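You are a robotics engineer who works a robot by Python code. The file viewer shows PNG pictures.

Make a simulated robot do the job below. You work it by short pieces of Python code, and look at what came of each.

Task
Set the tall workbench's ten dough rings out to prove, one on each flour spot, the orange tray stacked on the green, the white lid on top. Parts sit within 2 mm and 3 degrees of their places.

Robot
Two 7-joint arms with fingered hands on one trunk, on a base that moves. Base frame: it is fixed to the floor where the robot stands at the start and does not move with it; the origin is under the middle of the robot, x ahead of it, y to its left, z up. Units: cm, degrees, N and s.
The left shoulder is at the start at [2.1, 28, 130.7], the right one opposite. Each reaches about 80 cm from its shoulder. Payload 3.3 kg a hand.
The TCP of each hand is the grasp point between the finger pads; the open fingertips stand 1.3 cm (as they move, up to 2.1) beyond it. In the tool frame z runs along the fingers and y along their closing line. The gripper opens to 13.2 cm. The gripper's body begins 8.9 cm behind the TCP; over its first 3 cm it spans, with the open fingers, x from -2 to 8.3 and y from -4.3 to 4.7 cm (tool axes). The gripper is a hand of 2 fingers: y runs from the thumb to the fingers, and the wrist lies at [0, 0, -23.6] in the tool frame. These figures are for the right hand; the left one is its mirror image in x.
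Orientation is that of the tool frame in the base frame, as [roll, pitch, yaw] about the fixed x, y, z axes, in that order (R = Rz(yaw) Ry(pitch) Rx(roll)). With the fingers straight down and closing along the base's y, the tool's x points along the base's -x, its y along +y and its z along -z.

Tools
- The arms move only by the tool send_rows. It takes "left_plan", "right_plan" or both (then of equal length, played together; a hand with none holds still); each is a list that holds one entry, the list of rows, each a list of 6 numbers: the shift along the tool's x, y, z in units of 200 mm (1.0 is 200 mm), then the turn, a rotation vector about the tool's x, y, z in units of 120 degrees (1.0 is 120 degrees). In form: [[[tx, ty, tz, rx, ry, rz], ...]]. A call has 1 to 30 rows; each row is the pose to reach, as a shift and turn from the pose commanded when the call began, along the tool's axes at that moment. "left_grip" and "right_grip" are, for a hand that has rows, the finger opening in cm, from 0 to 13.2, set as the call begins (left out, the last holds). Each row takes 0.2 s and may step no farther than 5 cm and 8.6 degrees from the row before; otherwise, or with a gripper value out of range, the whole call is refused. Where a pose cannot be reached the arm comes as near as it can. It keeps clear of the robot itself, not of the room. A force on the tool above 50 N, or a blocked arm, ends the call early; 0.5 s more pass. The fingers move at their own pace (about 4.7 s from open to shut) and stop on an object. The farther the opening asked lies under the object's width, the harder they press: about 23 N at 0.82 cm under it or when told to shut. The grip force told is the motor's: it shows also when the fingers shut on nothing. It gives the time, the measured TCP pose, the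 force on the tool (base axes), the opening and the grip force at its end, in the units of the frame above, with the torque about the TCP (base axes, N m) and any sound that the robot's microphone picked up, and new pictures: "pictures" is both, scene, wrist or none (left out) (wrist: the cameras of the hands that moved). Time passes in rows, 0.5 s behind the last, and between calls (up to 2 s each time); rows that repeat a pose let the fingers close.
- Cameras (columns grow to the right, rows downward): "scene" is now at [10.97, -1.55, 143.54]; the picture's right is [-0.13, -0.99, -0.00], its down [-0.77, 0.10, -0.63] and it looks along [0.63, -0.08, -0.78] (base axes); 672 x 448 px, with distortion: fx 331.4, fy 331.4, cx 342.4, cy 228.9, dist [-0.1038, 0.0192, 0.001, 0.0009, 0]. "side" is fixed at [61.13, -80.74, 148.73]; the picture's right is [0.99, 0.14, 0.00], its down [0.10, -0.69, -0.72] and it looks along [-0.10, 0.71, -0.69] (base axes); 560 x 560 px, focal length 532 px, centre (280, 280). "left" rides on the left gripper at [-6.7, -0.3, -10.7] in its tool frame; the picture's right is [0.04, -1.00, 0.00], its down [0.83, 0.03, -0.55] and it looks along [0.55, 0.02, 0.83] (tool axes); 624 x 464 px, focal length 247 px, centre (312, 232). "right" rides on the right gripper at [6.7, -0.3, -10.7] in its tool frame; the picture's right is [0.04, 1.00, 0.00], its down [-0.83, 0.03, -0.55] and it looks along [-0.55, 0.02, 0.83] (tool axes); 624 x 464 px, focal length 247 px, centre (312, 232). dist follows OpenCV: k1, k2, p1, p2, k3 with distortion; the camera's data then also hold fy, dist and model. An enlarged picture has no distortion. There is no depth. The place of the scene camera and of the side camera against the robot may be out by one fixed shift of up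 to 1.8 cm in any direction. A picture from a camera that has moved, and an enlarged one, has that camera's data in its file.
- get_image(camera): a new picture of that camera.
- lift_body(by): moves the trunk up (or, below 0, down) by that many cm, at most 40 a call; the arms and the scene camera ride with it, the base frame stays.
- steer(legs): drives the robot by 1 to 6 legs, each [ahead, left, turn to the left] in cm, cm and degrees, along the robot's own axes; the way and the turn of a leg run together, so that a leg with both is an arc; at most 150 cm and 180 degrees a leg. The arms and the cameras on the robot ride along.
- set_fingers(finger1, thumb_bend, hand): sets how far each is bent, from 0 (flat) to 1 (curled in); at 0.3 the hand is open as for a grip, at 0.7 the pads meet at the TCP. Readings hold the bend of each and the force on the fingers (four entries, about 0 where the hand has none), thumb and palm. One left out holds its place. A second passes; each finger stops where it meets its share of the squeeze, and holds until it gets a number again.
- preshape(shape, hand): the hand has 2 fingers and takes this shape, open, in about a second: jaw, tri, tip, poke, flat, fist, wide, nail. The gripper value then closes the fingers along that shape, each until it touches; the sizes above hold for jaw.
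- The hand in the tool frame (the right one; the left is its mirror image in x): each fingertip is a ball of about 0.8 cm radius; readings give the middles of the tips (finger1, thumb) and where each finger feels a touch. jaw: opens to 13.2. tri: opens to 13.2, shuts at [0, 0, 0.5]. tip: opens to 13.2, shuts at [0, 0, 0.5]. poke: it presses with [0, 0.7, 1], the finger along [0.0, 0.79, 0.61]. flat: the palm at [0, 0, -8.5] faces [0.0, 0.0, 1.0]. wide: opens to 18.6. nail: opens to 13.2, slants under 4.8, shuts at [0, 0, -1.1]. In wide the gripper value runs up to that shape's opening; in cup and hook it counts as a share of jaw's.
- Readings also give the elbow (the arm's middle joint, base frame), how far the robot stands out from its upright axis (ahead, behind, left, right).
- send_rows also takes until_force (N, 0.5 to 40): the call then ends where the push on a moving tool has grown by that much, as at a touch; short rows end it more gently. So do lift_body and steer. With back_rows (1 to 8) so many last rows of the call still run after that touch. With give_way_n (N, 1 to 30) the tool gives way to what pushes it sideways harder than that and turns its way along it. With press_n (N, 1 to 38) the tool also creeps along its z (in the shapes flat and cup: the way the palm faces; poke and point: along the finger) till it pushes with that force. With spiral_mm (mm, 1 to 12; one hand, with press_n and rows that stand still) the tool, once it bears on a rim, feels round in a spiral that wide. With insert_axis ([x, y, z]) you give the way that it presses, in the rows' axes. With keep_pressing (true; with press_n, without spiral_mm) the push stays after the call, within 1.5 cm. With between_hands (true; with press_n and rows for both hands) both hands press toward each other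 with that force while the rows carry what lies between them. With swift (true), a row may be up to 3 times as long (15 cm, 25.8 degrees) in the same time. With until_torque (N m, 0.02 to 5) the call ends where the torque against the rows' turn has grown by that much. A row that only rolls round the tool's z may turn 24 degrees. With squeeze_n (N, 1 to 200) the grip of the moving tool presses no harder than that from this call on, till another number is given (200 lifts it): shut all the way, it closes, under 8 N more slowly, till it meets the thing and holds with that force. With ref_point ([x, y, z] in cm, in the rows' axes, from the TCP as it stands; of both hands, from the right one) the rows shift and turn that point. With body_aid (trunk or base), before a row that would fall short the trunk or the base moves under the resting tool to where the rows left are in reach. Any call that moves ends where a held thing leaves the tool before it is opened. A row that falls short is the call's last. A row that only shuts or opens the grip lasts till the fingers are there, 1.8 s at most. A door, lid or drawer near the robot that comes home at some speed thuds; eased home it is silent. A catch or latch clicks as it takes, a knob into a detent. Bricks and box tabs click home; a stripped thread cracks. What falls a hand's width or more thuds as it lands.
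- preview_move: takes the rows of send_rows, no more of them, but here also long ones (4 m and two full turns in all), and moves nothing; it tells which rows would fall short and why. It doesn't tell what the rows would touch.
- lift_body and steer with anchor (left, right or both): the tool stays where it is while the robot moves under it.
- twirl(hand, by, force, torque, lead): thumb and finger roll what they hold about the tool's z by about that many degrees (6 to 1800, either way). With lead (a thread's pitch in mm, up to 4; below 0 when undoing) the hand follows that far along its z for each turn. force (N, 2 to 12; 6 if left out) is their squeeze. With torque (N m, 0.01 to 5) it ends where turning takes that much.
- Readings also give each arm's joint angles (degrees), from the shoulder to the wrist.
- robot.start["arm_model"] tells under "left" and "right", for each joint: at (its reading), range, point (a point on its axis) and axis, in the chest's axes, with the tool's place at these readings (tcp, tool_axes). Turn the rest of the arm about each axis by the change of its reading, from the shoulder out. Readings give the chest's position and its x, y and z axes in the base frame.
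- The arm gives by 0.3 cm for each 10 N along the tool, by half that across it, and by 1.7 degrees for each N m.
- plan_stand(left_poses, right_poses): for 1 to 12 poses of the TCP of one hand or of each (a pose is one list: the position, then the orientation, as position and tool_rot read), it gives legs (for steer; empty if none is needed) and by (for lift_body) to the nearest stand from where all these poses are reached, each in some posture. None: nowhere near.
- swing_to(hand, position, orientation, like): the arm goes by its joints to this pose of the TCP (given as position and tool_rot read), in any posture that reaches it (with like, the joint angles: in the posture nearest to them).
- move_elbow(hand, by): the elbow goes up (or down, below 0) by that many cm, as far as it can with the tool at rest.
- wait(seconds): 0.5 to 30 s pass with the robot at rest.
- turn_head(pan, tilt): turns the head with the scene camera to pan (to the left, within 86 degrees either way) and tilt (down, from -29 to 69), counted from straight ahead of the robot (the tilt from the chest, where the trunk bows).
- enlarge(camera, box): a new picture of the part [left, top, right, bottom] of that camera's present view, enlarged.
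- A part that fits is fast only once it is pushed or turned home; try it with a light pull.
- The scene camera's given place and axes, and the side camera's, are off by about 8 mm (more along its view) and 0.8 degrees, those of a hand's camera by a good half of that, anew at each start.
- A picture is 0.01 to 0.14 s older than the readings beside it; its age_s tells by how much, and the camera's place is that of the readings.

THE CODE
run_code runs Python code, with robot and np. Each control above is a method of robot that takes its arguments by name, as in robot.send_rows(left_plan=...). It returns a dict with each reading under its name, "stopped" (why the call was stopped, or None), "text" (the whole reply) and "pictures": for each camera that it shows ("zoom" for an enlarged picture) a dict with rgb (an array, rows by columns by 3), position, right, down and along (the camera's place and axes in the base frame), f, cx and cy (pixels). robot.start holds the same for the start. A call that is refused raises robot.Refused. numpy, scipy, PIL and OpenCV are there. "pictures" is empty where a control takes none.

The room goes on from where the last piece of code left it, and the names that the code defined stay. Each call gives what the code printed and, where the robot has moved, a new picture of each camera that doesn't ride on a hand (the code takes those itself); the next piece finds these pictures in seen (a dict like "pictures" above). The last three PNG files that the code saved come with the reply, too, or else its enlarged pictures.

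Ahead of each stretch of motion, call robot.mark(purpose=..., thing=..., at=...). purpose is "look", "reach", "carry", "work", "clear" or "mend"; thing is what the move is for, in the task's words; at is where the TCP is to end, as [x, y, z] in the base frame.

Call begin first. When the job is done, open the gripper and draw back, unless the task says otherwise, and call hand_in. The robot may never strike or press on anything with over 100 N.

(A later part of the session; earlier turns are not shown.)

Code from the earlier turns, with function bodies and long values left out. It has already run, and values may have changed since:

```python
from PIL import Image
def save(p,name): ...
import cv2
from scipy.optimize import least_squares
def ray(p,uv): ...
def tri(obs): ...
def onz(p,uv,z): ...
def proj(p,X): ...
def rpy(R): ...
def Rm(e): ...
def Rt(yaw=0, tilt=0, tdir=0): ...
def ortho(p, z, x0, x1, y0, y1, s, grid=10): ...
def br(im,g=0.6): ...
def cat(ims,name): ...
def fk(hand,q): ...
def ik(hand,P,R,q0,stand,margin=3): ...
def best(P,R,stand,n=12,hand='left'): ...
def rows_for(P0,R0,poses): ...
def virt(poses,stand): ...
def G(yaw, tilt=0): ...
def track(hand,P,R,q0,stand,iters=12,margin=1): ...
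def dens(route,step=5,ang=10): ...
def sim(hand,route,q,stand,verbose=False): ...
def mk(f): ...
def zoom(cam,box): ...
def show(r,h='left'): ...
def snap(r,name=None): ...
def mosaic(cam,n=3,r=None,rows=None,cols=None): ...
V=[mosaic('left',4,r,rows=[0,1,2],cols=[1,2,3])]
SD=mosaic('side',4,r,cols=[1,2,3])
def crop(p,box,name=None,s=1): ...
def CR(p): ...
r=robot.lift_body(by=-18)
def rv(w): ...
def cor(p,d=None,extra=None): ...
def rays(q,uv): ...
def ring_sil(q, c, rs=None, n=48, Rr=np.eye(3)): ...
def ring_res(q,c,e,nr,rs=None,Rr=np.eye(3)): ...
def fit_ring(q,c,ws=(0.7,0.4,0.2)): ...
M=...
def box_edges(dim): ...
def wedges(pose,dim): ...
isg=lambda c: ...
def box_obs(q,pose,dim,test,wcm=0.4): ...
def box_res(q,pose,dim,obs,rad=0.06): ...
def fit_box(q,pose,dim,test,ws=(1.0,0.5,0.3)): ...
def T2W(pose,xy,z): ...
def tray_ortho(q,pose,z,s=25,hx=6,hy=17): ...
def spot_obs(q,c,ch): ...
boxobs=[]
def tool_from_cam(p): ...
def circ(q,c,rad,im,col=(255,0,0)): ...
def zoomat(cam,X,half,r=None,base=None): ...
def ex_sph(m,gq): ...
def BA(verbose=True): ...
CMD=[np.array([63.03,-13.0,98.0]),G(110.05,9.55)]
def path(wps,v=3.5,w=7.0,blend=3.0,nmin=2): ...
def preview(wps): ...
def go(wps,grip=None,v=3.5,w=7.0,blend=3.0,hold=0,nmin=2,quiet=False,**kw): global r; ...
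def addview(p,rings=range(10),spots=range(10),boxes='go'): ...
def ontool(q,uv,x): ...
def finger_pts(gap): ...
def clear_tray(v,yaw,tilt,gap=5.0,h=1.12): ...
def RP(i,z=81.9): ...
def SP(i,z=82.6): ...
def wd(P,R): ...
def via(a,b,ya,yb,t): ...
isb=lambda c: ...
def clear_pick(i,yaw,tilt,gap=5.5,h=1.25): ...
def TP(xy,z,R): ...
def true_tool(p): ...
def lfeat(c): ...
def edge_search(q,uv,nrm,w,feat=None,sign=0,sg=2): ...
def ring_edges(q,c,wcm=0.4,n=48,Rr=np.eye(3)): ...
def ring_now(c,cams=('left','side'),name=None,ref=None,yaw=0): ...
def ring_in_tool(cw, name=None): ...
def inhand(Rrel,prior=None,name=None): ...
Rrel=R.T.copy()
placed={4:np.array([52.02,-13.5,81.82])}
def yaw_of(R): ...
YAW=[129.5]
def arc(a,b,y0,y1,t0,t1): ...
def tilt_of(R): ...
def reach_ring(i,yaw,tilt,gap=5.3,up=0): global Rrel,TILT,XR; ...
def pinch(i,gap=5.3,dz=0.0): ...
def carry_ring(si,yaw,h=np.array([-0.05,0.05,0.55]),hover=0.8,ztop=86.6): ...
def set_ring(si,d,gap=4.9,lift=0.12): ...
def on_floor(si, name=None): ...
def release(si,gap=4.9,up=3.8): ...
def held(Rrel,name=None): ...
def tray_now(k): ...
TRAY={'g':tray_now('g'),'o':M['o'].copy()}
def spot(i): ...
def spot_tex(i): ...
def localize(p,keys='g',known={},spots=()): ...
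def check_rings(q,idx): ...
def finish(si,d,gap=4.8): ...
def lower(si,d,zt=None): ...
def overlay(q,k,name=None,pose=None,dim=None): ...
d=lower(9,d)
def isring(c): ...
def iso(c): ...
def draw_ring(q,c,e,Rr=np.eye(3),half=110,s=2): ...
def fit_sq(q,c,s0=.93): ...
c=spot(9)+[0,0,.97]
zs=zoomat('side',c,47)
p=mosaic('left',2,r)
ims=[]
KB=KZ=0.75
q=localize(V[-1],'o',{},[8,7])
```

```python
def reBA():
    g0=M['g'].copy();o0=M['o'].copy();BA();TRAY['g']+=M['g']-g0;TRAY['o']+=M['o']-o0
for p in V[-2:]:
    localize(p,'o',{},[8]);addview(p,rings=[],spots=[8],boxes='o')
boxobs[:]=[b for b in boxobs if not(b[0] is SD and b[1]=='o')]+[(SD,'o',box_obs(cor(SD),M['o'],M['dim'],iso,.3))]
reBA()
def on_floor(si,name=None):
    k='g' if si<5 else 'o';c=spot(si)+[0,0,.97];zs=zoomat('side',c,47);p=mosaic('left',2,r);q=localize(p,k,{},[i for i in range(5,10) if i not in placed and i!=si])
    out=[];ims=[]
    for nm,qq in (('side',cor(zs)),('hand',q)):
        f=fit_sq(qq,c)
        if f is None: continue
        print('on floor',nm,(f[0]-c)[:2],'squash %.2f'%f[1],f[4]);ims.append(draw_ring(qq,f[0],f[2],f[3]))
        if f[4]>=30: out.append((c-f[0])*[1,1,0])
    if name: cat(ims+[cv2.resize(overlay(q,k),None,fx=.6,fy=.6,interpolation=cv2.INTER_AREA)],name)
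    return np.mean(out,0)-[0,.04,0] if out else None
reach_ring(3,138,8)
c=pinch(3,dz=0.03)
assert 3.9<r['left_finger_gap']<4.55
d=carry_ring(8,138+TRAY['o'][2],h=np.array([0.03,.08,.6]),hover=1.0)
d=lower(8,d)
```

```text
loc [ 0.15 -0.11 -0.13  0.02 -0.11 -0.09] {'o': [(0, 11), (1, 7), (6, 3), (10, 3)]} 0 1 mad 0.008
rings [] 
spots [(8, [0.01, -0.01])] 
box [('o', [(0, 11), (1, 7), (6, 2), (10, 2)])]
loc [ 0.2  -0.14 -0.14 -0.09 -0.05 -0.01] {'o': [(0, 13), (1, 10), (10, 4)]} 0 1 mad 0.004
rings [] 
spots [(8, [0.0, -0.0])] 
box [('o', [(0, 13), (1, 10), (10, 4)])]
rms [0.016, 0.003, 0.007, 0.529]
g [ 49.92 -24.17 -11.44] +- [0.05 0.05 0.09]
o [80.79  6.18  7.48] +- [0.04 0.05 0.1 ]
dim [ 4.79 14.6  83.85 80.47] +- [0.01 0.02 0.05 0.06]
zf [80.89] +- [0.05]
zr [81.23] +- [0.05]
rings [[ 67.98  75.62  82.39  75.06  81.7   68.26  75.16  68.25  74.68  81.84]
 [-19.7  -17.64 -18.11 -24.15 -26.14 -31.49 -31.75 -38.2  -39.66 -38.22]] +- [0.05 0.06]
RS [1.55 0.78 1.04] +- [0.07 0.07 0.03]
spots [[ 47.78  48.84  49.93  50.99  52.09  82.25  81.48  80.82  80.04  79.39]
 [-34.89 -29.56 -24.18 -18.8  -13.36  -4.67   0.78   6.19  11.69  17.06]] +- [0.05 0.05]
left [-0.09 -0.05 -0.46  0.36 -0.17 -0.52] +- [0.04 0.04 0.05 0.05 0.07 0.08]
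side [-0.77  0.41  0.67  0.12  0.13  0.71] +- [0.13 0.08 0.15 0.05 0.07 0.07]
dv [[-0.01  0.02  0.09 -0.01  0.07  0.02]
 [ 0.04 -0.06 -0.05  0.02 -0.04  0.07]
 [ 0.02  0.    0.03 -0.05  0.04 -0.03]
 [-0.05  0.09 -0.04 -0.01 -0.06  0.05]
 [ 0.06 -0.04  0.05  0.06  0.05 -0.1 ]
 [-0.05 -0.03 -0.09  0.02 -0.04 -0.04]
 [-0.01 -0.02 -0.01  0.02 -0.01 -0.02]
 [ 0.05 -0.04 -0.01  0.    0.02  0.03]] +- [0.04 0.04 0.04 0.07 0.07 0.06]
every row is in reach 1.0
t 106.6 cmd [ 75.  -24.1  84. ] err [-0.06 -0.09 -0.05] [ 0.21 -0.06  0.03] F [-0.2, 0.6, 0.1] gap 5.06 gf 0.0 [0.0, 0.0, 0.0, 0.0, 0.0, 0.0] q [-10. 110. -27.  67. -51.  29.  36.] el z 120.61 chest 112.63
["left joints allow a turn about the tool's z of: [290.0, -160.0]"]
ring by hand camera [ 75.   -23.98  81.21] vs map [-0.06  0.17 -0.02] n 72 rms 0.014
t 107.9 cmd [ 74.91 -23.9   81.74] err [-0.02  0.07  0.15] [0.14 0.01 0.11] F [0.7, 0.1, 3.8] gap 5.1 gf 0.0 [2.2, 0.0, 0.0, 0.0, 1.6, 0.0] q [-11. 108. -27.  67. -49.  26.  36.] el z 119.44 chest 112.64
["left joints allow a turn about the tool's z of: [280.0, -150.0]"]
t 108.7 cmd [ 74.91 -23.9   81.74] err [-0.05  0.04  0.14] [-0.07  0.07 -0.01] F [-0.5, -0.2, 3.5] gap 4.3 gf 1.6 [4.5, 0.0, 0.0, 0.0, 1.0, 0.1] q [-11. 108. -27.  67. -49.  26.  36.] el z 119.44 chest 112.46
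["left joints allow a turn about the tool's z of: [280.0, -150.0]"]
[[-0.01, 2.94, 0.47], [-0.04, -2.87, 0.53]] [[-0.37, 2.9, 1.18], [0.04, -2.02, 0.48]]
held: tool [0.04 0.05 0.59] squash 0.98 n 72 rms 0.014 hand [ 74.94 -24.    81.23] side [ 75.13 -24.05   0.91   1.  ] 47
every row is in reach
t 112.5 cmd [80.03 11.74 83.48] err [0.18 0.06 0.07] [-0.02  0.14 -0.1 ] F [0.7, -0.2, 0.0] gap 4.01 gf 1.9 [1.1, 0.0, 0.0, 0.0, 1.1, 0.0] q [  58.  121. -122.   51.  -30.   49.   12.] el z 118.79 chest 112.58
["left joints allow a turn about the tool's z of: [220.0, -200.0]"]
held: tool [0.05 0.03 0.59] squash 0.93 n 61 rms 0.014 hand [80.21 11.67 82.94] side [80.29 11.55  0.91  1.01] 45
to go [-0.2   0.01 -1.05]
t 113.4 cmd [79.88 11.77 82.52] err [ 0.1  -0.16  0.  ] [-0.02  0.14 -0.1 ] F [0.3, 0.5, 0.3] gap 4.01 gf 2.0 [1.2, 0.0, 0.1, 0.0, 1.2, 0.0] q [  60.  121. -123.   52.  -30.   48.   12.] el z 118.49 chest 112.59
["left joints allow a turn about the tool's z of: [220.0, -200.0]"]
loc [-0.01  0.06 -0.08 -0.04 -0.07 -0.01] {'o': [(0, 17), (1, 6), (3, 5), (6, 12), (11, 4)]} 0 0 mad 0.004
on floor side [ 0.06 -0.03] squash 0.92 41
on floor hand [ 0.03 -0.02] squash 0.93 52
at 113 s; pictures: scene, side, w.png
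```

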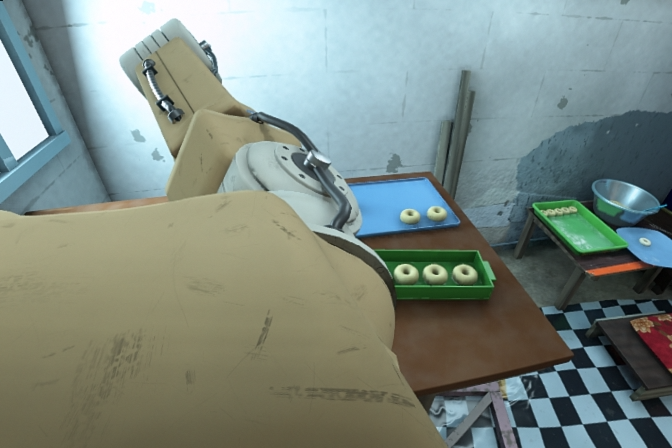

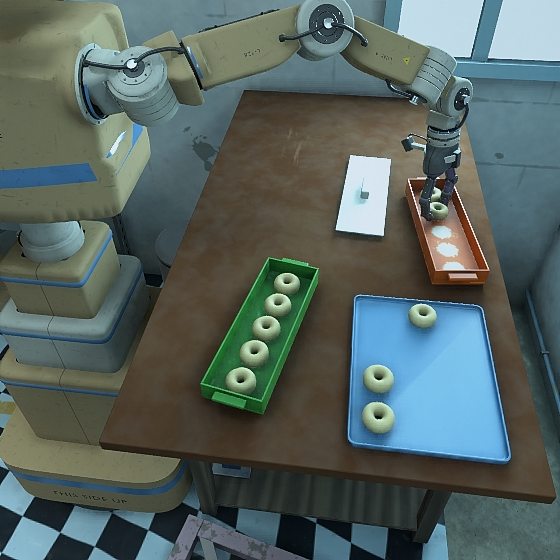

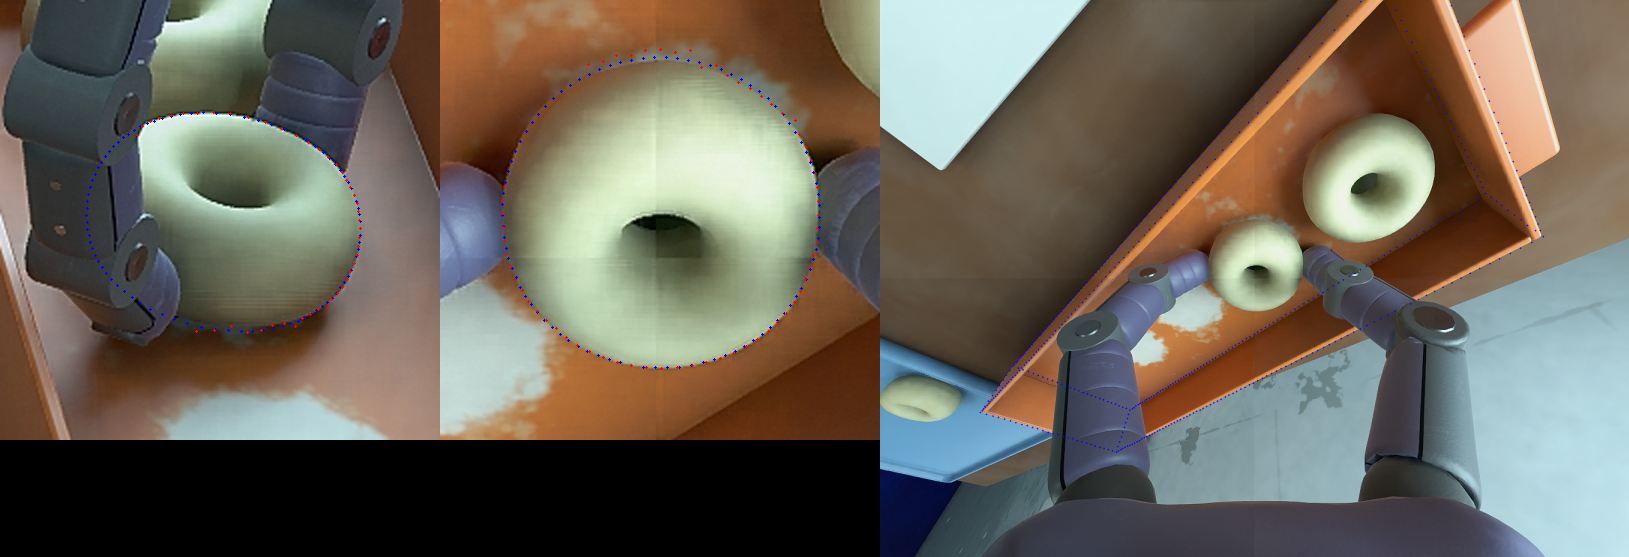

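```python
release(8,gap=4.85)
p=mosaic('left',2,r);q=localize(p,'o',{},[5,6,7]);check_rings(q,[8,9]);LV=[p]
reach_ring(5,146,8)
c=pinch(5,dz=0.06)
assert 3.9<r['left_finger_gap']<4.55
d=carry_ring(7,138+TRAY['o'][2],h=np.array([0.15,.03,.6]),hover=1.0)
finish(7,d,4.85)
p=mosaic('left',2,r);q=localize(p,'o',{},[5,6]);check_rings(q,[7,8,9]);LV.append(p)
```

```text
t 114.6 cmd [79.88 11.77 82.52] err [ 0.09 -0.17 -0.01] [-0.02  0.14 -0.1 ] F [-0.4, -0.3, 0.4] gap 4.85 gf 0.2 [0.0, 0.1, 0.0, 0.0, 0.0, 0.0] q [  60.  121. -123.   52.  -30.   47.   12.] el z 118.49 chest 112.59
["left joints allow a turn about the tool's z of: [220.0, -200.0]"]
t 116.0 cmd [79.88 11.77 86.32] err [-0.17  0.04  0.09] [ 0.06  0.08 -0.08] F [-0.2, 0.1, 0.0] gap 4.82 gf 0.1 [0.0, 0.0, 0.1, 0.0, 0.0, 0.0] q [  52.  124. -116.   54.  -32.   50.   12.] el z 120.88 chest 112.58
["left joints allow a turn about the tool's z of: [230.0, -200.0]"]
left [80.11 11.61 81.86] rel [ 0.03 -0.01  0.97] 41 res med 0.001 sd 0.059
side [80.15 11.56 81.86] rel [ 0.06 -0.06  0.97] 34 res med 0.005 sd 0.037
loc [ 0.02  0.01 -0.01 -0.04 -0.11 -0.08] {'o': [(0, 21), (1, 7), (3, 5), (6, 12), (11, 3)]} 0 0 mad 0.002
  ring 8 [ 0.05 -0.04] 33 med 0.005 sd 0.058
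  ring 9 [0.02 0.15] 42 med 0.000 sd 0.012
every row is in reach 0.9
t 119.6 cmd [ 68.21 -31.46  84.  ] err [-0.01 -0.16  0.03] [ 0.  -0.   0.1] F [0.1, -0.1, 0.7] gap 5.22 gf 0.1 [0.0, 0.0, 0.1, 0.0, 0.1, 0.1] q [-28. 112.   0.  76. -58.  20.  56.] el z 120.84 chest 112.48
["left joints allow a turn about the tool's z of: [280.0, -120.0]"]
ring by hand camera [ 68.05 -31.24  81.28] vs map [-0.21  0.25  0.04] n 70 rms 0.008
t 120.7 cmd [ 67.95 -31.18  81.83] err [-0.04  0.07  0.09] [ 0.  -0.   0.1] F [-0.6, -1.3, 0.4] gap 5.22 gf 0.1 [0.6, 0.0, 0.0, 0.1, 0.2, 0.0] q [-30. 110.   1.  77. -56.  17.  57.] el z 119.76 chest 112.48
["left joints allow a turn about the tool's z of: [280.0, -120.0]"]
t 121.4 cmd [ 67.95 -31.18  81.83] err [-0.05  0.06  0.07] [-0.08  0.06  0.09] F [0.3, -0.6, 2.0] gap 4.4 gf 2.0 [3.2, 0.0, 0.1, 0.0, 1.1, 0.0] q [-30. 110.   1.  77. -56.  17.  57.] el z 119.58 chest 112.48
["left joints allow a turn about the tool's z of: [280.0, -120.0]"]
[[-0.04, 2.98, 0.49], [0.01, -2.95, 0.41]] [[-0.34, 2.78, 1.07], [-0.01, -2.17, 0.44]]
held: tool [0.19 0.03 0.61] squash 0.99 n 68 rms 0.012 hand [ 68.13 -31.33  81.29] side [ 68.29 -31.48   1.01   1.  ] 53
every row is in reach
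t 124.6 cmd [80.62  6.34 83.46] err [0.17 0.11 0.15] [0.03 0.22 0.  ] F [-0.2, 0.6, -0.3] gap 3.96 gf 2.2 [1.1, 0.1, 0.1, 0.0, 1.1, 0.0] q [  52.  119. -111.   54.  -36.   45.   14.] el z 119.31 chest 112.53
["left joints allow a turn about the tool's z of: [250.0, -200.0]"]
held: tool [0.16 0.01 0.6 ] squash 0.94 n 62 rms 0.015 hand [80.89  6.25 82.96] side [81.12  6.31  0.93  1.01] 45
to go [-0.29 -0.1  -1.07]
t 125.9 cmd [80.37  6.27 82.52] err [-0.17  0.1   0.2 ] [0.11 0.16 0.02] F [0.4, -0.1, -1.0] gap 3.98 gf 1.8 [1.6, 0.0, 0.0, 0.0, 1.8, 0.0] q [  54.  119. -112.   57.  -35.   42.   15.] el z 119.08 chest 112.53
["left joints allow a turn about the tool's z of: [250.0, -200.0]"]
loc [ 0.04 -0.01  0.13 -0.01  0.15 -0.11] {'o': [(0, 20), (3, 7), (6, 9), (11, 3)]} 0 0 mad 0.002
on floor side [0.04 0.07] squash 0.87 45
on floor hand [ 0.01 -0.05] squash 0.93 54
t 127.1 cmd [80.37  6.27 82.52] err [-0.17  0.12  0.23] [0.11 0.16 0.02] F [0.0, 0.0, 0.2] gap 4.77 gf 0.0 [0.0, 0.0, 0.0, 0.0, 0.1, 0.1] q [  54.  119. -112.   57.  -35.   42.   15.] el z 119.08 chest 112.53
["left joints allow a turn about the tool's z of: [250.0, -200.0]"]
t 128.2 cmd [80.37  6.27 86.32] err [0.14 0.02 0.03] [0.11 0.16 0.02] F [-0.5, -0.5, -0.2] gap 4.81 gf 0.0 [0.0, 0.0, 0.1, 0.1, 0.1, 0.0] q [  47.  122. -105.   58.  -38.   46.   14.] el z 121.49 chest 112.53
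["left joints allow a turn about the tool's z of: [260.0, -200.0]"]
left [80.75  6.11 81.86] rel [-0.05 -0.06  0.97] 42 res med 0.009 sd 0.028
side [80.7   6.15 81.86] rel [-0.09 -0.02  0.97] 34 res med 0.013 sd 0.058
loc [-0.04 -0.02  0.04  0.1   0.08  0.03] {'o': [(0, 20), (3, 6), (6, 5), (11, 4)]} 0 0 mad 0.002
  ring 7 [-0.09 -0.04] 41 med 0.005 sd 0.031
  ring 8 [ 0.05 -0.11] 41 med -0.001 sd 0.015
  ring 9 [0.02 0.09] 26 med 0.005 sd 0.023
at 128 s; pictures: scene, side, w.png, s.png
```

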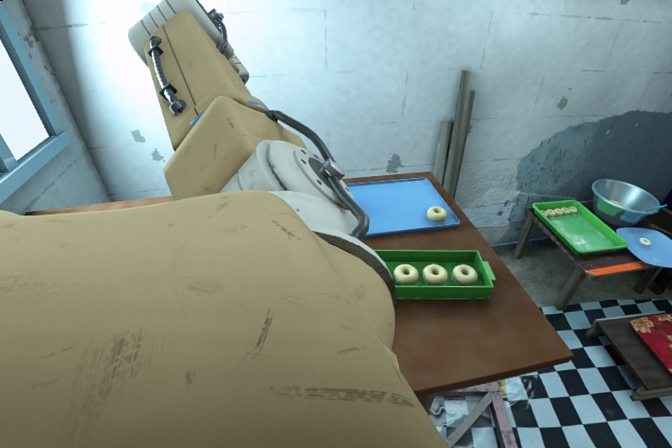

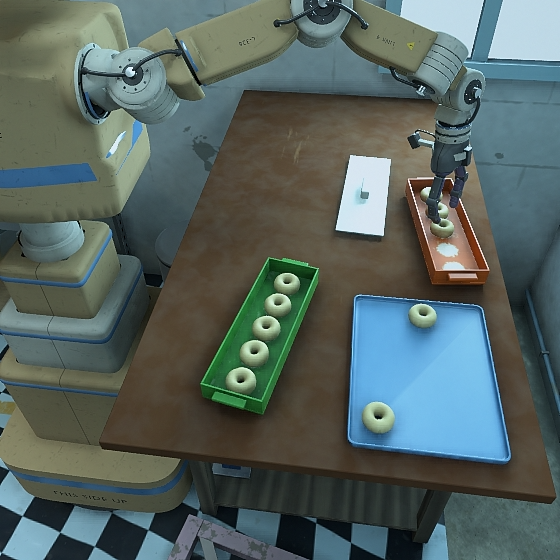

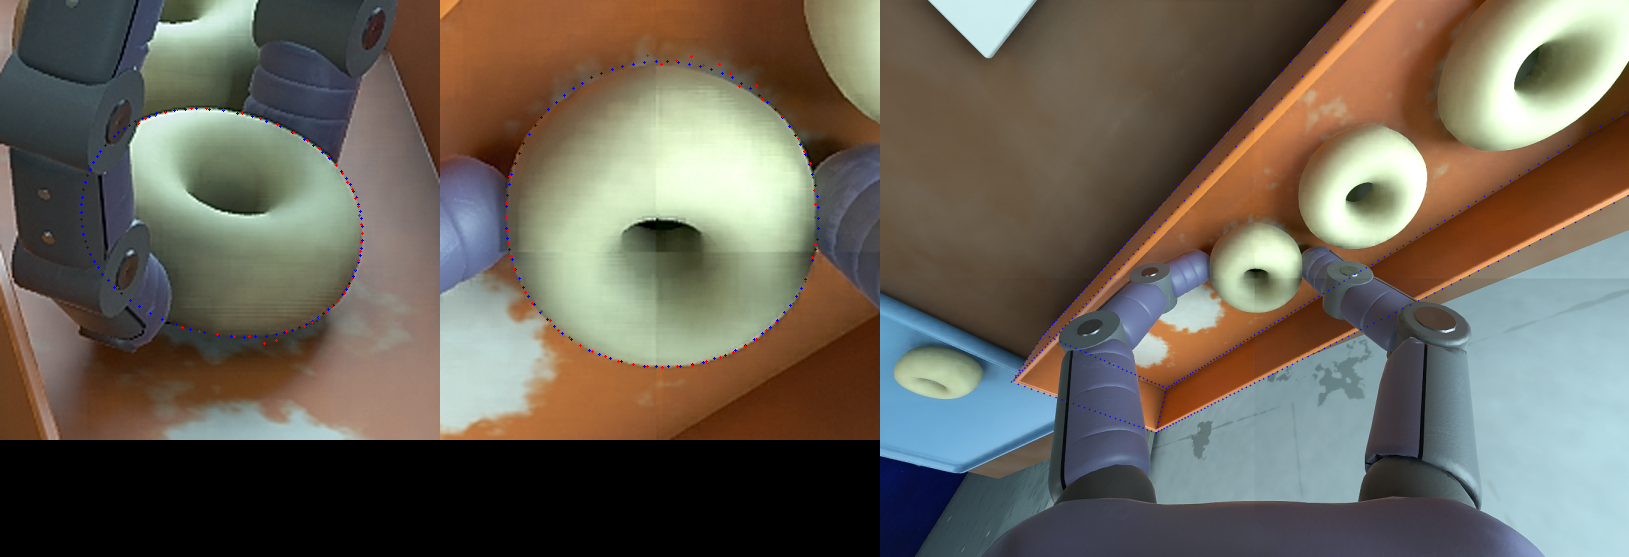

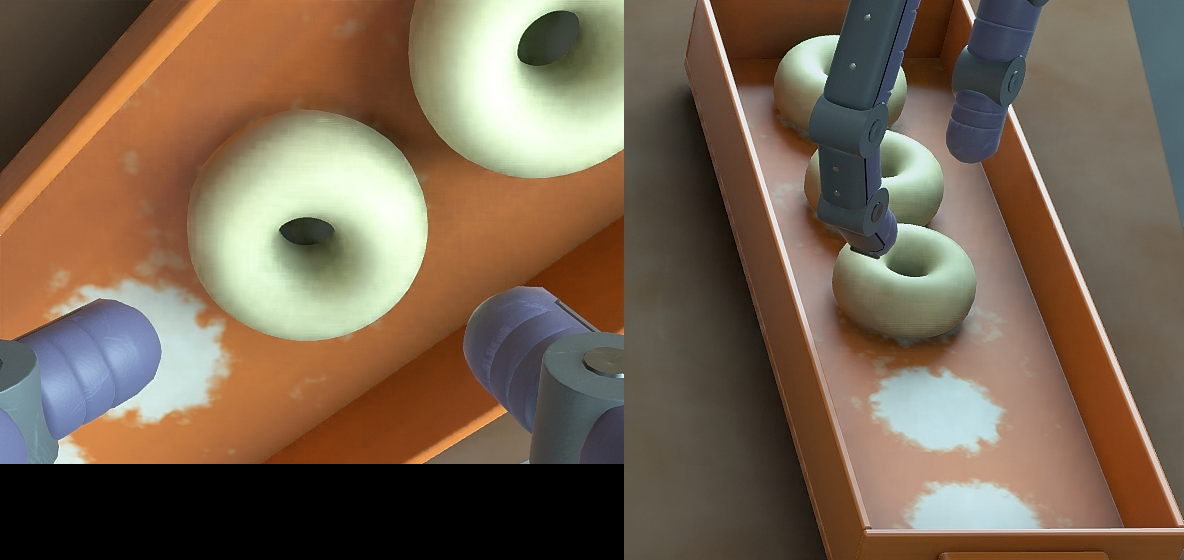

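```python
reach_ring(7,138,8)
XR[:2]=(XR[:2]+M['rings'][7])/2
c=pinch(7,dz=0.04)
assert 3.9<r['left_finger_gap']<4.55
d=carry_ring(6,137+TRAY['o'][2],h=np.array([0.12,.03,.6]),hover=1.0)
finish(6,d*[.8,.8,1],4.85)
p=mosaic('left',2,r);q=localize(p,'o',{},[5]);check_rings(q,[6,7,8]);LV.append(p)
```

```text
every row is in reach 0.6
t 131.7 cmd [ 68.2  -38.15  84.  ] err [-0.17 -0.02 -0.08] [ 0.08 -0.21 -0.17] F [-0.4, 1.1, -0.2] gap 5.26 gf 0.1 [0.0, 0.0, 0.1, 0.0, 0.1, 0.0] q [-50. 123.  10.  61. -49.  32.  54.] el z 120.13 chest 112.57
["left joints allow a turn about the tool's z of: [300.0, -140.0]"]
ring by hand camera [ 68.24 -38.14  81.36] vs map [-0.01  0.06  0.13] n 72 rms 0.015
t 132.8 cmd [ 68.16 -38.09  81.9 ] err [-0.14  0.08 -0.06] [ 0.08 -0.21 -0.17] F [0.8, -0.8, 0.7] gap 5.26 gf 0.1 [0.8, 0.0, 0.0, 0.1, 0.0, 0.1] q [-54. 122.  12.  60. -46.  31.  55.] el z 119.11 chest 112.57
["left joints allow a turn about the tool's z of: [290.0, -130.0]"]
t 133.8 cmd [ 68.16 -38.09  81.9 ] err [-0.14  0.08 -0.08] [ 0.08 -0.21 -0.17] F [-1.3, -0.7, 0.4] gap 4.39 gf 2.3 [1.5, 0.0, 0.0, 0.1, 1.4, 0.1] q [-54. 122.  12.  60. -46.  31.  55.] el z 119.04 chest 112.57
["left joints allow a turn about the tool's z of: [290.0, -130.0]"]
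[[-0.04, 2.97, 0.52], [0.05, -3.09, 0.52]] [[0.16, 2.28, 0.54], [-0.11, -2.27, 0.4]]
held: tool [-0.07 -0.02  0.57] squash 0.97 n 70 rms 0.016 hand [ 68.11 -38.04  81.28] side [ 68.29 -38.17   0.98   1.  ] 62
every row is in reach
t 137.2 cmd [81.36  0.89 83.47] err [ 0.17  0.   -0.11] [ 0.16 -0.12 -0.05] F [-0.2, 0.1, -1.0] gap 4.33 gf 1.7 [1.1, 0.1, 0.0, 0.0, 1.1, 0.0] q [  48.  114. -100.   54.  -42.   41.   14.] el z 119.23 chest 112.45
["left joints allow a turn about the tool's z of: [280.0, -200.0]"]
held: tool [-0.06 -0.03  0.57] squash 0.93 n 63 rms 0.023 hand [81.48  0.9  82.84] side [81.71  1.05  0.92  1.02] 39
to go [-0.17 -0.23 -0.95]
t 138.2 cmd [81.27  0.7  82.52] err [ 0.03 -0.07  0.01] [ 0.16 -0.12 -0.05] F [-0.3, 0.1, -1.5] gap 4.33 gf 1.9 [1.1, 0.0, 0.0, 0.0, 1.2, 0.0] q [  50.  114. -101.   55.  -42.   40.   15.] el z 118.85 chest 112.45
["left joints allow a turn about the tool's z of: [280.0, -200.0]"]
loc [ 0.02 -0.01 -0.02 -0.05  0.1  -0.1 ] {'o': [(0, 15), (3, 5), (6, 6), (11, 3)]} 0 0 mad 0.002
on floor side [ 0.01 -0.06] squash 0.91 38
on floor hand [ 0.03 -0.11] squash 0.94 50
t 139.0 cmd [81.27  0.7  82.52] err [ 0.04 -0.07  0.04] [ 0.16 -0.12 -0.05] F [0.7, 0.0, 0.0] gap 4.7 gf 0.1 [0.0, 0.0, 0.1, 0.0, 0.2, 0.0] q [  49.  114. -101.   55.  -42.   40.   15.] el z 118.85 chest 112.45
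["left joints allow a turn about the tool's z of: [280.0, -200.0]"]
t 140.4 cmd [81.27  0.7  86.32] err [ 0.02 -0.01 -0.06] [ 0.16 -0.12 -0.05] F [0.6, 0.4, 0.1] gap 4.88 gf 0.1 [0.0, 0.0, 0.0, 0.1, 0.1, 0.1] q [ 42. 117. -94.  56. -45.  43.  14.] el z 120.88 chest 112.45
["left joints allow a turn about the tool's z of: [280.0, -200.0]"]
left [81.47  0.6  81.86] rel [-0.05 -0.14  0.97] 40 res med 0.005 sd 0.024
side [81.52  0.66 81.86] rel [ 0.   -0.09  0.97] 35 res med 0.010 sd 0.054
loc [ 0.02 -0.04 -0.04 -0.13  0.14  0.07] {'o': [(0, 17), (3, 7), (6, 7), (11, 4)]} 0 0 mad 0.003
  ring 6 [-0.01 -0.08] 40 med 0.006 sd 0.041
  ring 7 [-0.1  -0.06] 41 med -0.000 sd 0.014
  ring 8 [ 0.03 -0.13] 27 med 0.005 sd 0.013
at 140 s; pictures: scene, side, w.png, s.png
```

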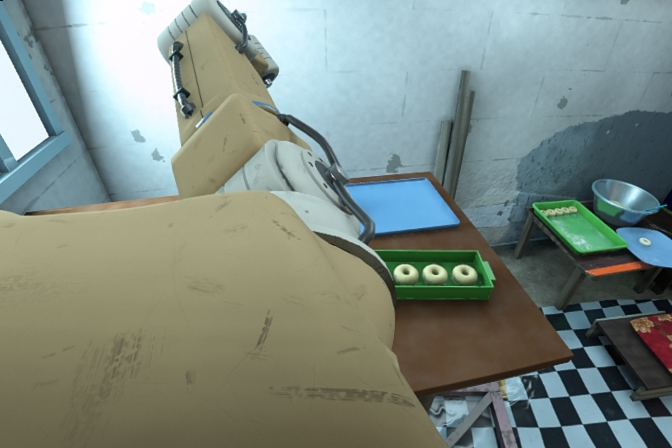

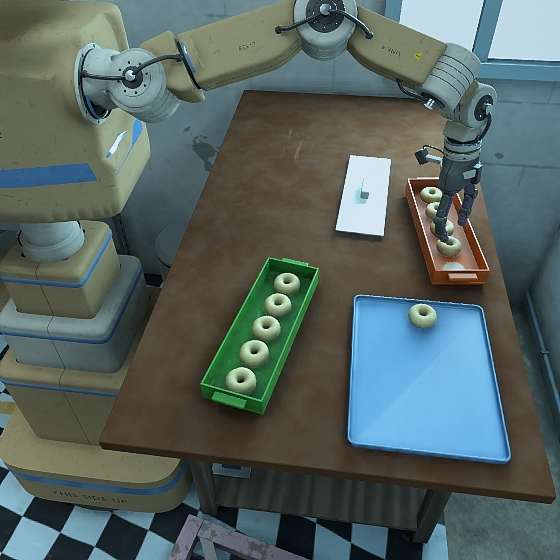

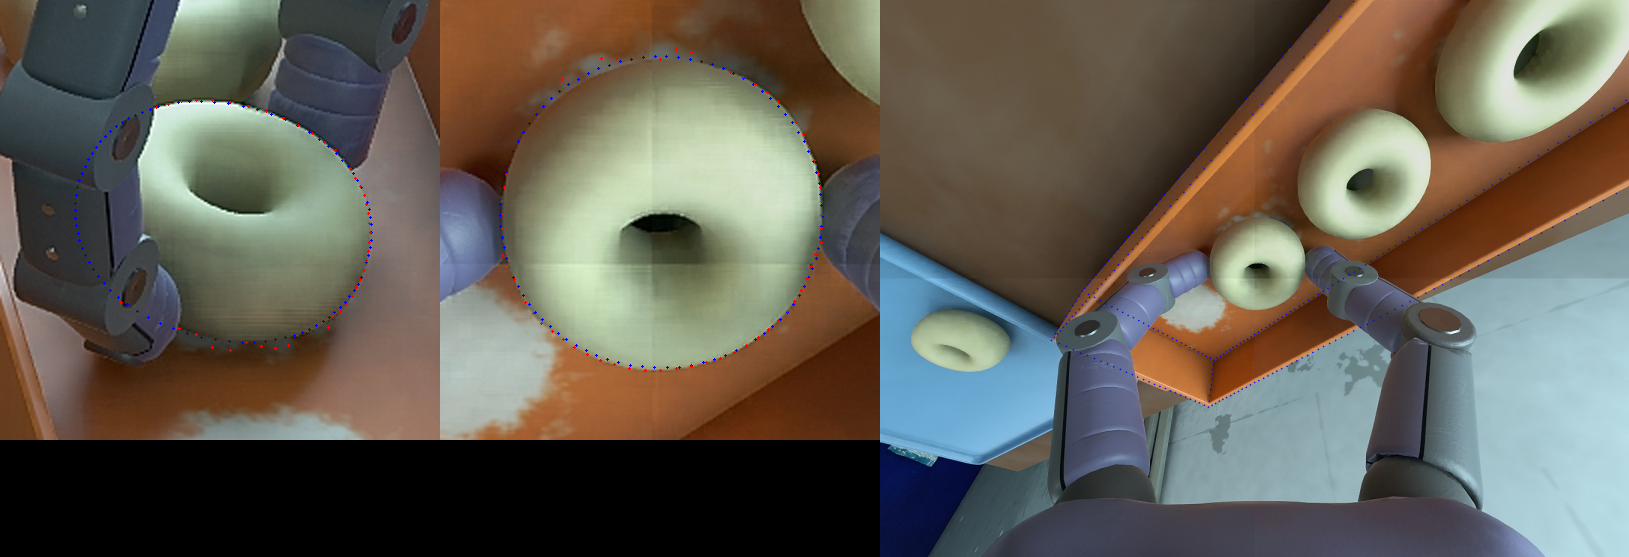

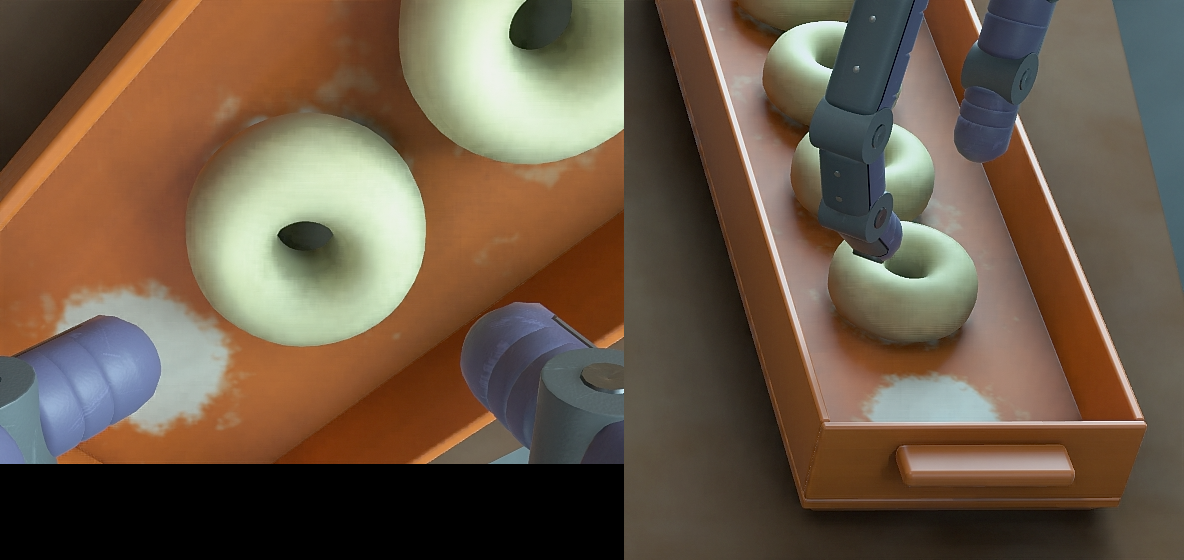

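```python
for yp,ys in ((60,-42.5),(90,-42.5),(240,317.5)):
    R=G(yp,-15);Rp=G(ys,-15);a=TP(M['rings'][1],86.3,R)[0];goal=spot(5)+[0,0,1.6]
    w=arc(CMD[0],a,YAW[0],yp,8,-15)+[TP(M['rings'][1],81.3,R),(a,R)]+arc(a,goal+[0,0,4.5],yp,ys,-15,-15)+[(goal,Rp),(goal+[0,0,4],Rp)]
    print(yp,ys,clear_pick(1,yp,-15,5.3,1.15),wd(*TP(M['rings'][1],81.3,R)),preview(w)[:220])
    for yt in ((97.5,-82.5) if ys<0 else (277.5,97.5)):
        c=np.r_[TRAY['o'][:2],88];w2=w+arc(goal+[0,0,4],c,ys,yt,-15,0)+[(c-[0,0,5],G(yt)),(c,G(yt)),(np.r_[TRAY['g'][:2],89],G(yt-19)),(np.r_[TRAY['g'][:2],86],G(yt-19))]
        print('   tray',yt,preview(w2)[:220])
```

```text
60 -42.5 0.9 48.8 every row is in reach
   tray 97.5 every row is in reach
   tray -82.5 left hand would fall short: row 12, 13 (row 12: joint 5, 7 at its end (1 is at the shoulder); short by 15.1 cm and 6.0 degrees; another posture of the arm reaches the last pose; with body_aid the robot looks for a place 
90 -42.5 2.6 51.9 every row is in reach
   tray 97.5 every row is in reach
   tray -82.5 left hand would fall short: row 11, 12 (row 11: joint 5, 7 at its end (1 is at the shoulder); short by 15.4 cm and 6.0 degrees; another posture of the arm reaches the last pose; with body_aid the robot looks for a place 
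240 317.5 0.9 51.5 every row is in reach
   tray 277.5 left hand would fall short: row 12, 13 (row 12: joint 5, 7 at its end (1 is at the shoulder); short by 15.1 cm and 6.0 degrees; another posture of the arm reaches the last pose; with body_aid the robot looks for a place 
   tray 97.5 every row is in reach
at 140 s; pictures: scene, side
```

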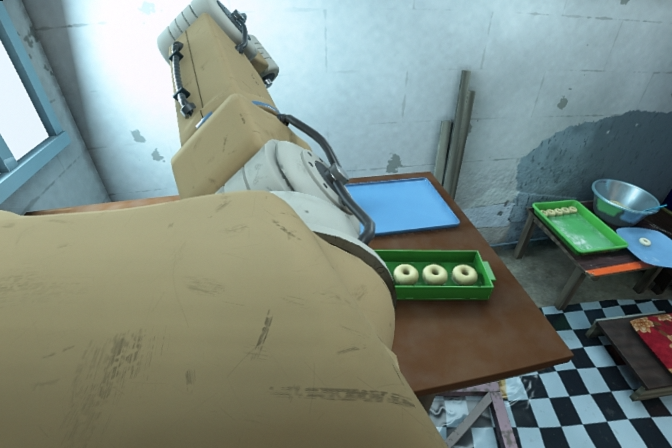

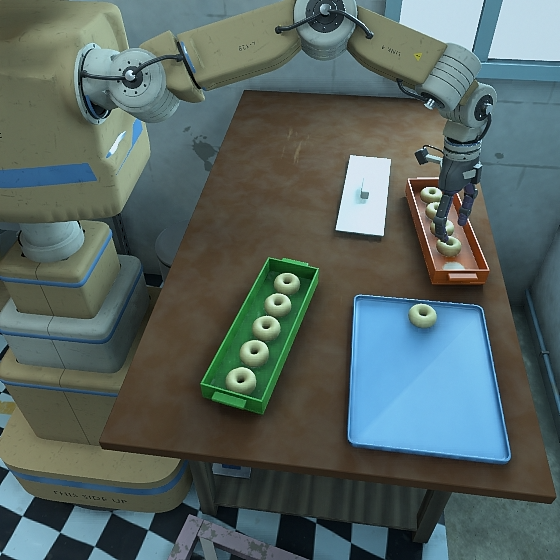

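```python
reach_ring(1,57,-15)
XR[:2]=(XR[:2]+M['rings'][1])/2
c=pinch(1,dz=0.0)
```

```text
every row is in reach 0.7
t 143.7 cmd [ 75.55 -17.75  83.98] err [ 0.04  0.1  -0.09] [-0.06  0.27 -0.25] F [0.7, -0.1, 0.7] gap 5.37 gf 0.1 [0.0, 0.0, 0.1, 0.0, 0.0, 0.0] q [-35. 125. -39.  71. -28.  41. -26.] el z 123.54 chest 112.46
["left joints allow a turn about the tool's z of: [200.0, -240.0]"]
ring by hand camera [ 75.47 -17.69  81.24] vs map [-0.16 -0.05  0.01] n 72 rms 0.010
t 144.7 cmd [ 75.5  -17.73  81.73] err [-0.    0.    0.18] [ 0.07  0.3  -0.02] F [0.4, 0.3, 1.3] gap 5.38 gf 0.0 [1.3, 0.1, 0.0, 0.1, 0.3, 0.0] q [-39. 123. -36.  70. -27.  39. -25.] el z 121.93 chest 112.46
["left joints allow a turn about the tool's z of: [190.0, -240.0]"]
t 145.7 cmd [ 75.5  -17.73  81.73] err [-0.03  0.02  0.2 ] [ 0.02  0.22 -0.05] F [0.4, 0.3, 2.7] gap 4.39 gf 1.7 [2.2, 0.0, 0.1, 0.0, 2.3, 0.1] q [-39. 123. -36.  70. -27.  39. -25.] el z 121.93 chest 112.46
["left joints allow a turn about the tool's z of: [190.0, -240.0]"]
[[0.02, 3.02, 0.49], [-0.01, -3.0, 0.52]] [[0.27, 2.63, 1.13], [0.34, -2.96, 1.1]]
held: tool [ 0.02 -0.02  0.58] squash 0.99 n 72 rms 0.009 hand [ 75.57 -17.62  81.27] side [ 75.66 -17.68   0.98   1.01] 68
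at 146 s; pictures: scene, side, w.png
```

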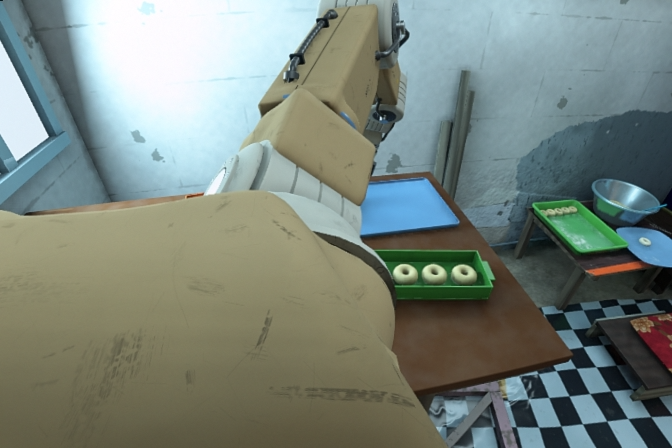

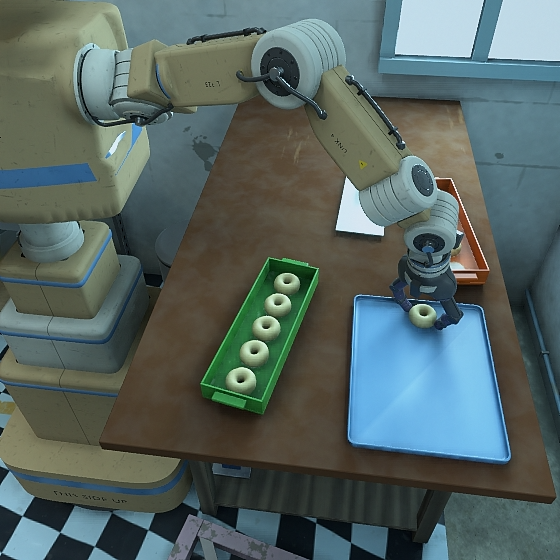

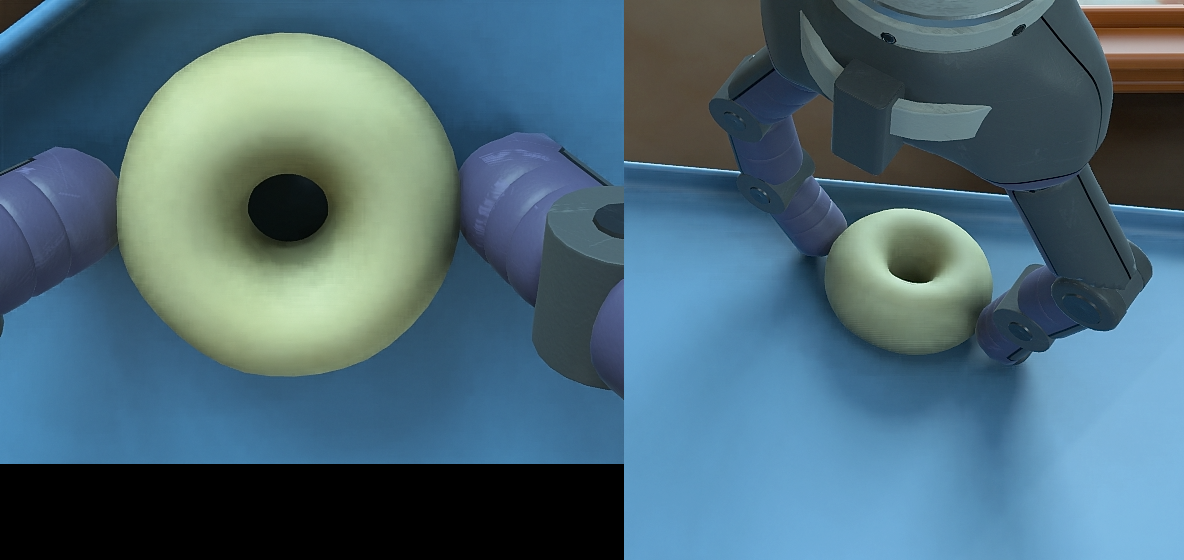

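```python
d=carry_ring(5,-50+TRAY['o'][2],h=np.array([0.02,.0,.58]),hover=1.5)
p=mosaic('left',2,r);q=localize(p,'o',{},[]);LV.append(p);tt=true_tool(p);print(tt[0]-CMD[0]);check_rings(q,[6,7,8])
d2=spot(5)+[0,0,1]-(tt[0]+tt[1]@[0.02,0,.58]);print(d,d2)
overlay(q,'o','s.png');
```

```text
every row is in reach
t 149.6 cmd [82.12 -4.6  83.96] err [ 0.05  0.12 -0.18] [0.21 0.08 0.14] F [-0.1, 0.4, -0.6] gap 4.05 gf 2.1 [1.3, 0.1, 0.1, 0.0, 1.4, 0.0] q [   5.  114. -105.   65.   28.   36. -118.] el z 122.01 chest 112.56
["left joints allow a turn about the tool's z of: [100.0, -360.0]"]
held: tool [ 0.02 -0.05  0.58] squash 0.92 n 72 rms 0.020 hand [82.21 -4.66 83.3 ] side [82.32 -4.44  0.92  1.  ] 49
to go [-0.08 -0.14 -1.41]
loc [ 0.03  0.16 -0.21 -0.07  0.12  0.08] {'o': [(0, 21), (1, 5), (2, 14), (3, 9)]} 0 0 mad 0.003
[0.11 0.13 0.08]
  ring 6 [ 0.   -0.09] 35 med -0.003 sd 0.044
  ring 7 [-0.09 -0.09] 24 med 0.002 sd 0.041
[-0.08 -0.14 -1.41] [-0.11 -0.13 -1.58]
at 150 s; pictures: scene, side, w.png, s.png
```

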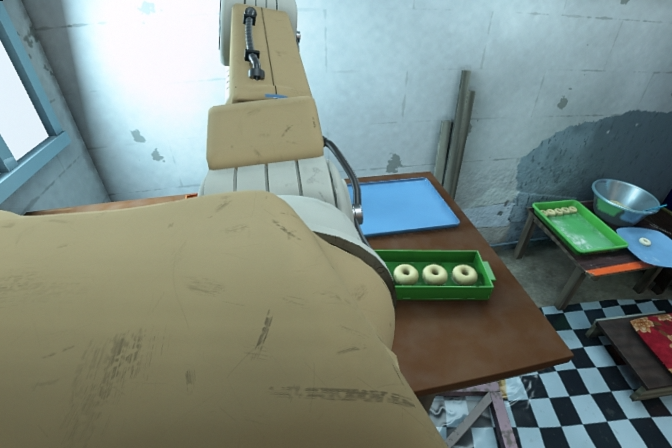

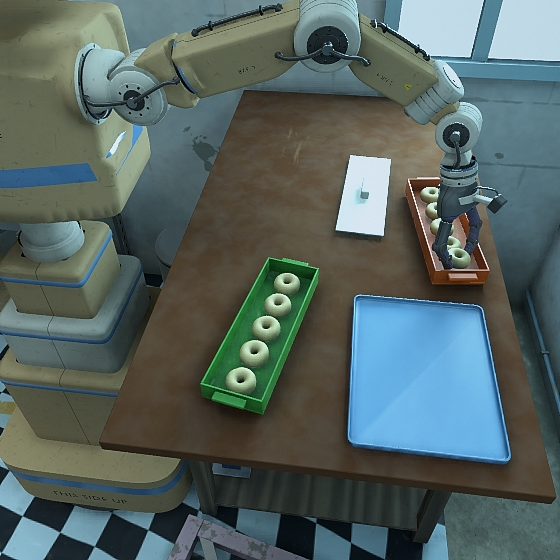

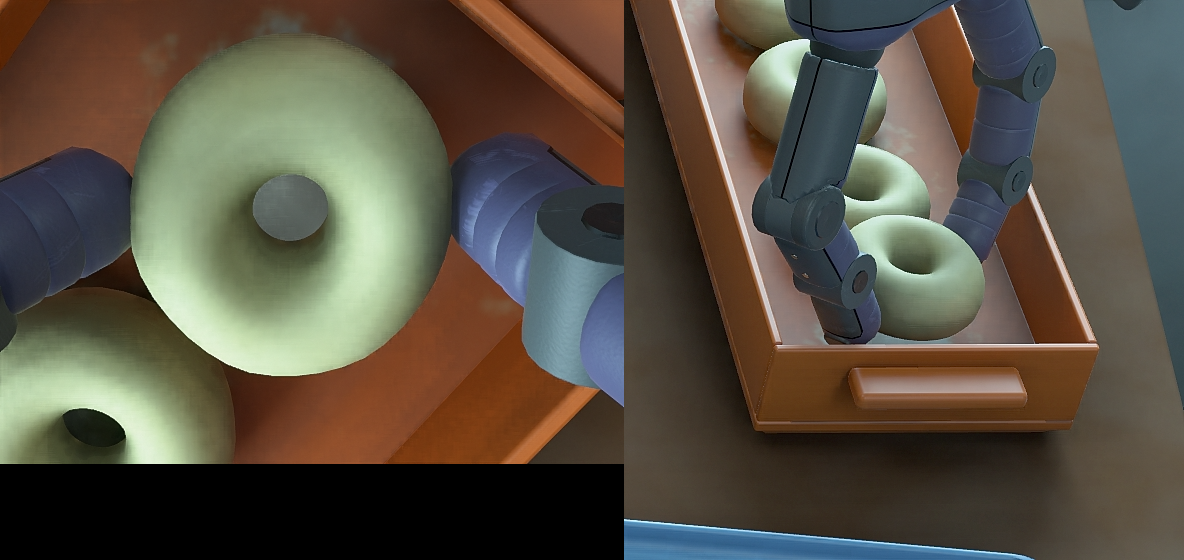

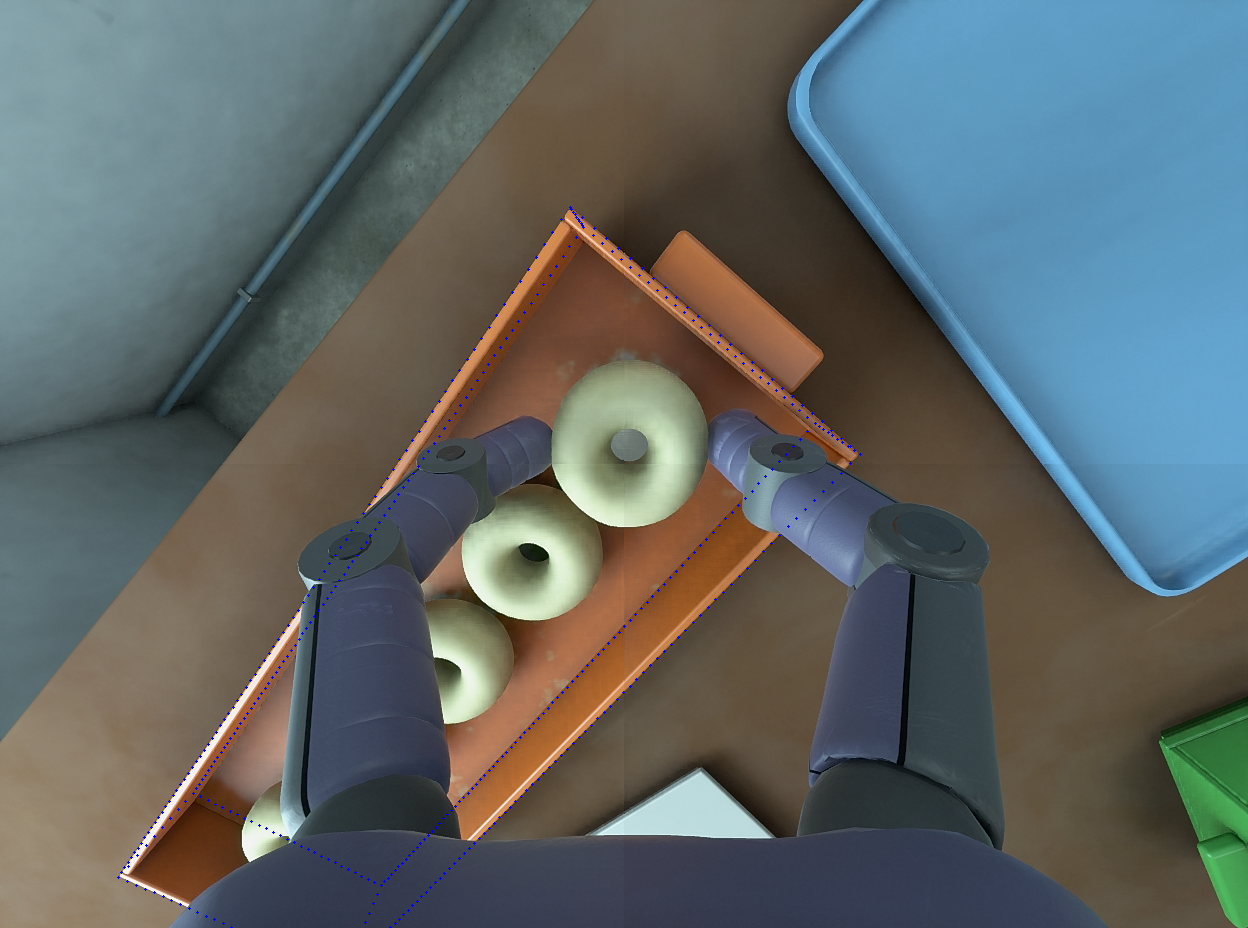

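```python
d=lower(5,np.array([-0.09,-0.12,-1.4]));print(d)
d=d+[0,.05,0]
if np.linalg.norm(d)>.115:
    go([(CMD[0]+d,CMD[1])],nmin=1);d=on_floor(5,'w.png')+[0,.05,0]
if np.linalg.norm(d)<.125:
    release(5,4.75,up=4.2)
    TRAY['o']=tray_now('o')
    p=mosaic('left',3,r);q=localize(p,'o',{},[]);LV.append(p);check_rings(q,[5,6,7,8,9])
```

```text
t 150.7 cmd [82.05 -4.68 82.52] err [-0.05  0.06 -0.08] [0.14 0.01 0.14] F [0.3, -0.1, 1.6] gap 4.05 gf 2.0 [1.4, 0.0, 0.1, 0.0, 2.0, 0.1] q [   5.  112. -105.   65.   28.   34. -118.] el z 121.21 chest 112.56
["left joints allow a turn about the tool's z of: [100.0, -360.0]"]
loc [ 0.11  0.14 -0.04 -0.03  0.05 -0.02] {'o': [(0, 23), (2, 11), (3, 8)]} 0 0 mad 0.004
on floor side [-0.06  0.07] squash 0.94 32
on floor hand [-0.04  0.05] squash 0.93 56
[ 0.05 -0.06  0.  ]
t 151.5 cmd [82.05 -4.68 82.52] err [-0.04  0.05 -0.07] [0.14 0.01 0.14] F [-0.6, 0.6, 0.8] gap 4.58 gf 0.2 [0.5, 0.0, 0.0, 0.1, 0.0, 0.0] q [   5.  112. -105.   65.   28.   34. -118.] el z 121.0 chest 112.56
["left joints allow a turn about the tool's z of: [100.0, -360.0]"]
t 152.6 cmd [82.05 -4.68 86.72] err [-0.07  0.09  0.05] [0.14 0.01 0.14] F [0.0, 0.8, -0.2] gap 4.68 gf 0.0 [0.0, 0.0, 0.1, 0.0, 0.0, 0.1] q [   4.  118. -105.   67.   29.   38. -117.] el z 123.84 chest 112.56
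["left joints allow a turn about the tool's z of: [100.0, -360.0]"]
left [82.06 -4.64 81.86] rel [-0.15  0.06  0.97] 36 res med 0.004 sd 0.034
side [82.18 -4.6  81.86] rel [-0.02  0.09  0.97] 22 res med 0.003 sd 0.009
tray o [ 0.   -0.02 -0.02]
loc [-0.09 -0.09  0.08 -0.   -0.01  0.1 ] {'o': [(0, 16), (1, 5), (2, 16), (3, 7)]} 0 0 mad 0.002
  ring 5 [-0.03  0.08] 36 med -0.005 sd 0.035
  ring 6 [ 0.01 -0.11] 40 med 0.008 sd 0.036
  ring 7 [-0.09 -0.08] 38 med 0.006 sd 0.046
at 153 s; pictures: scene, side, w.png, s.png
```

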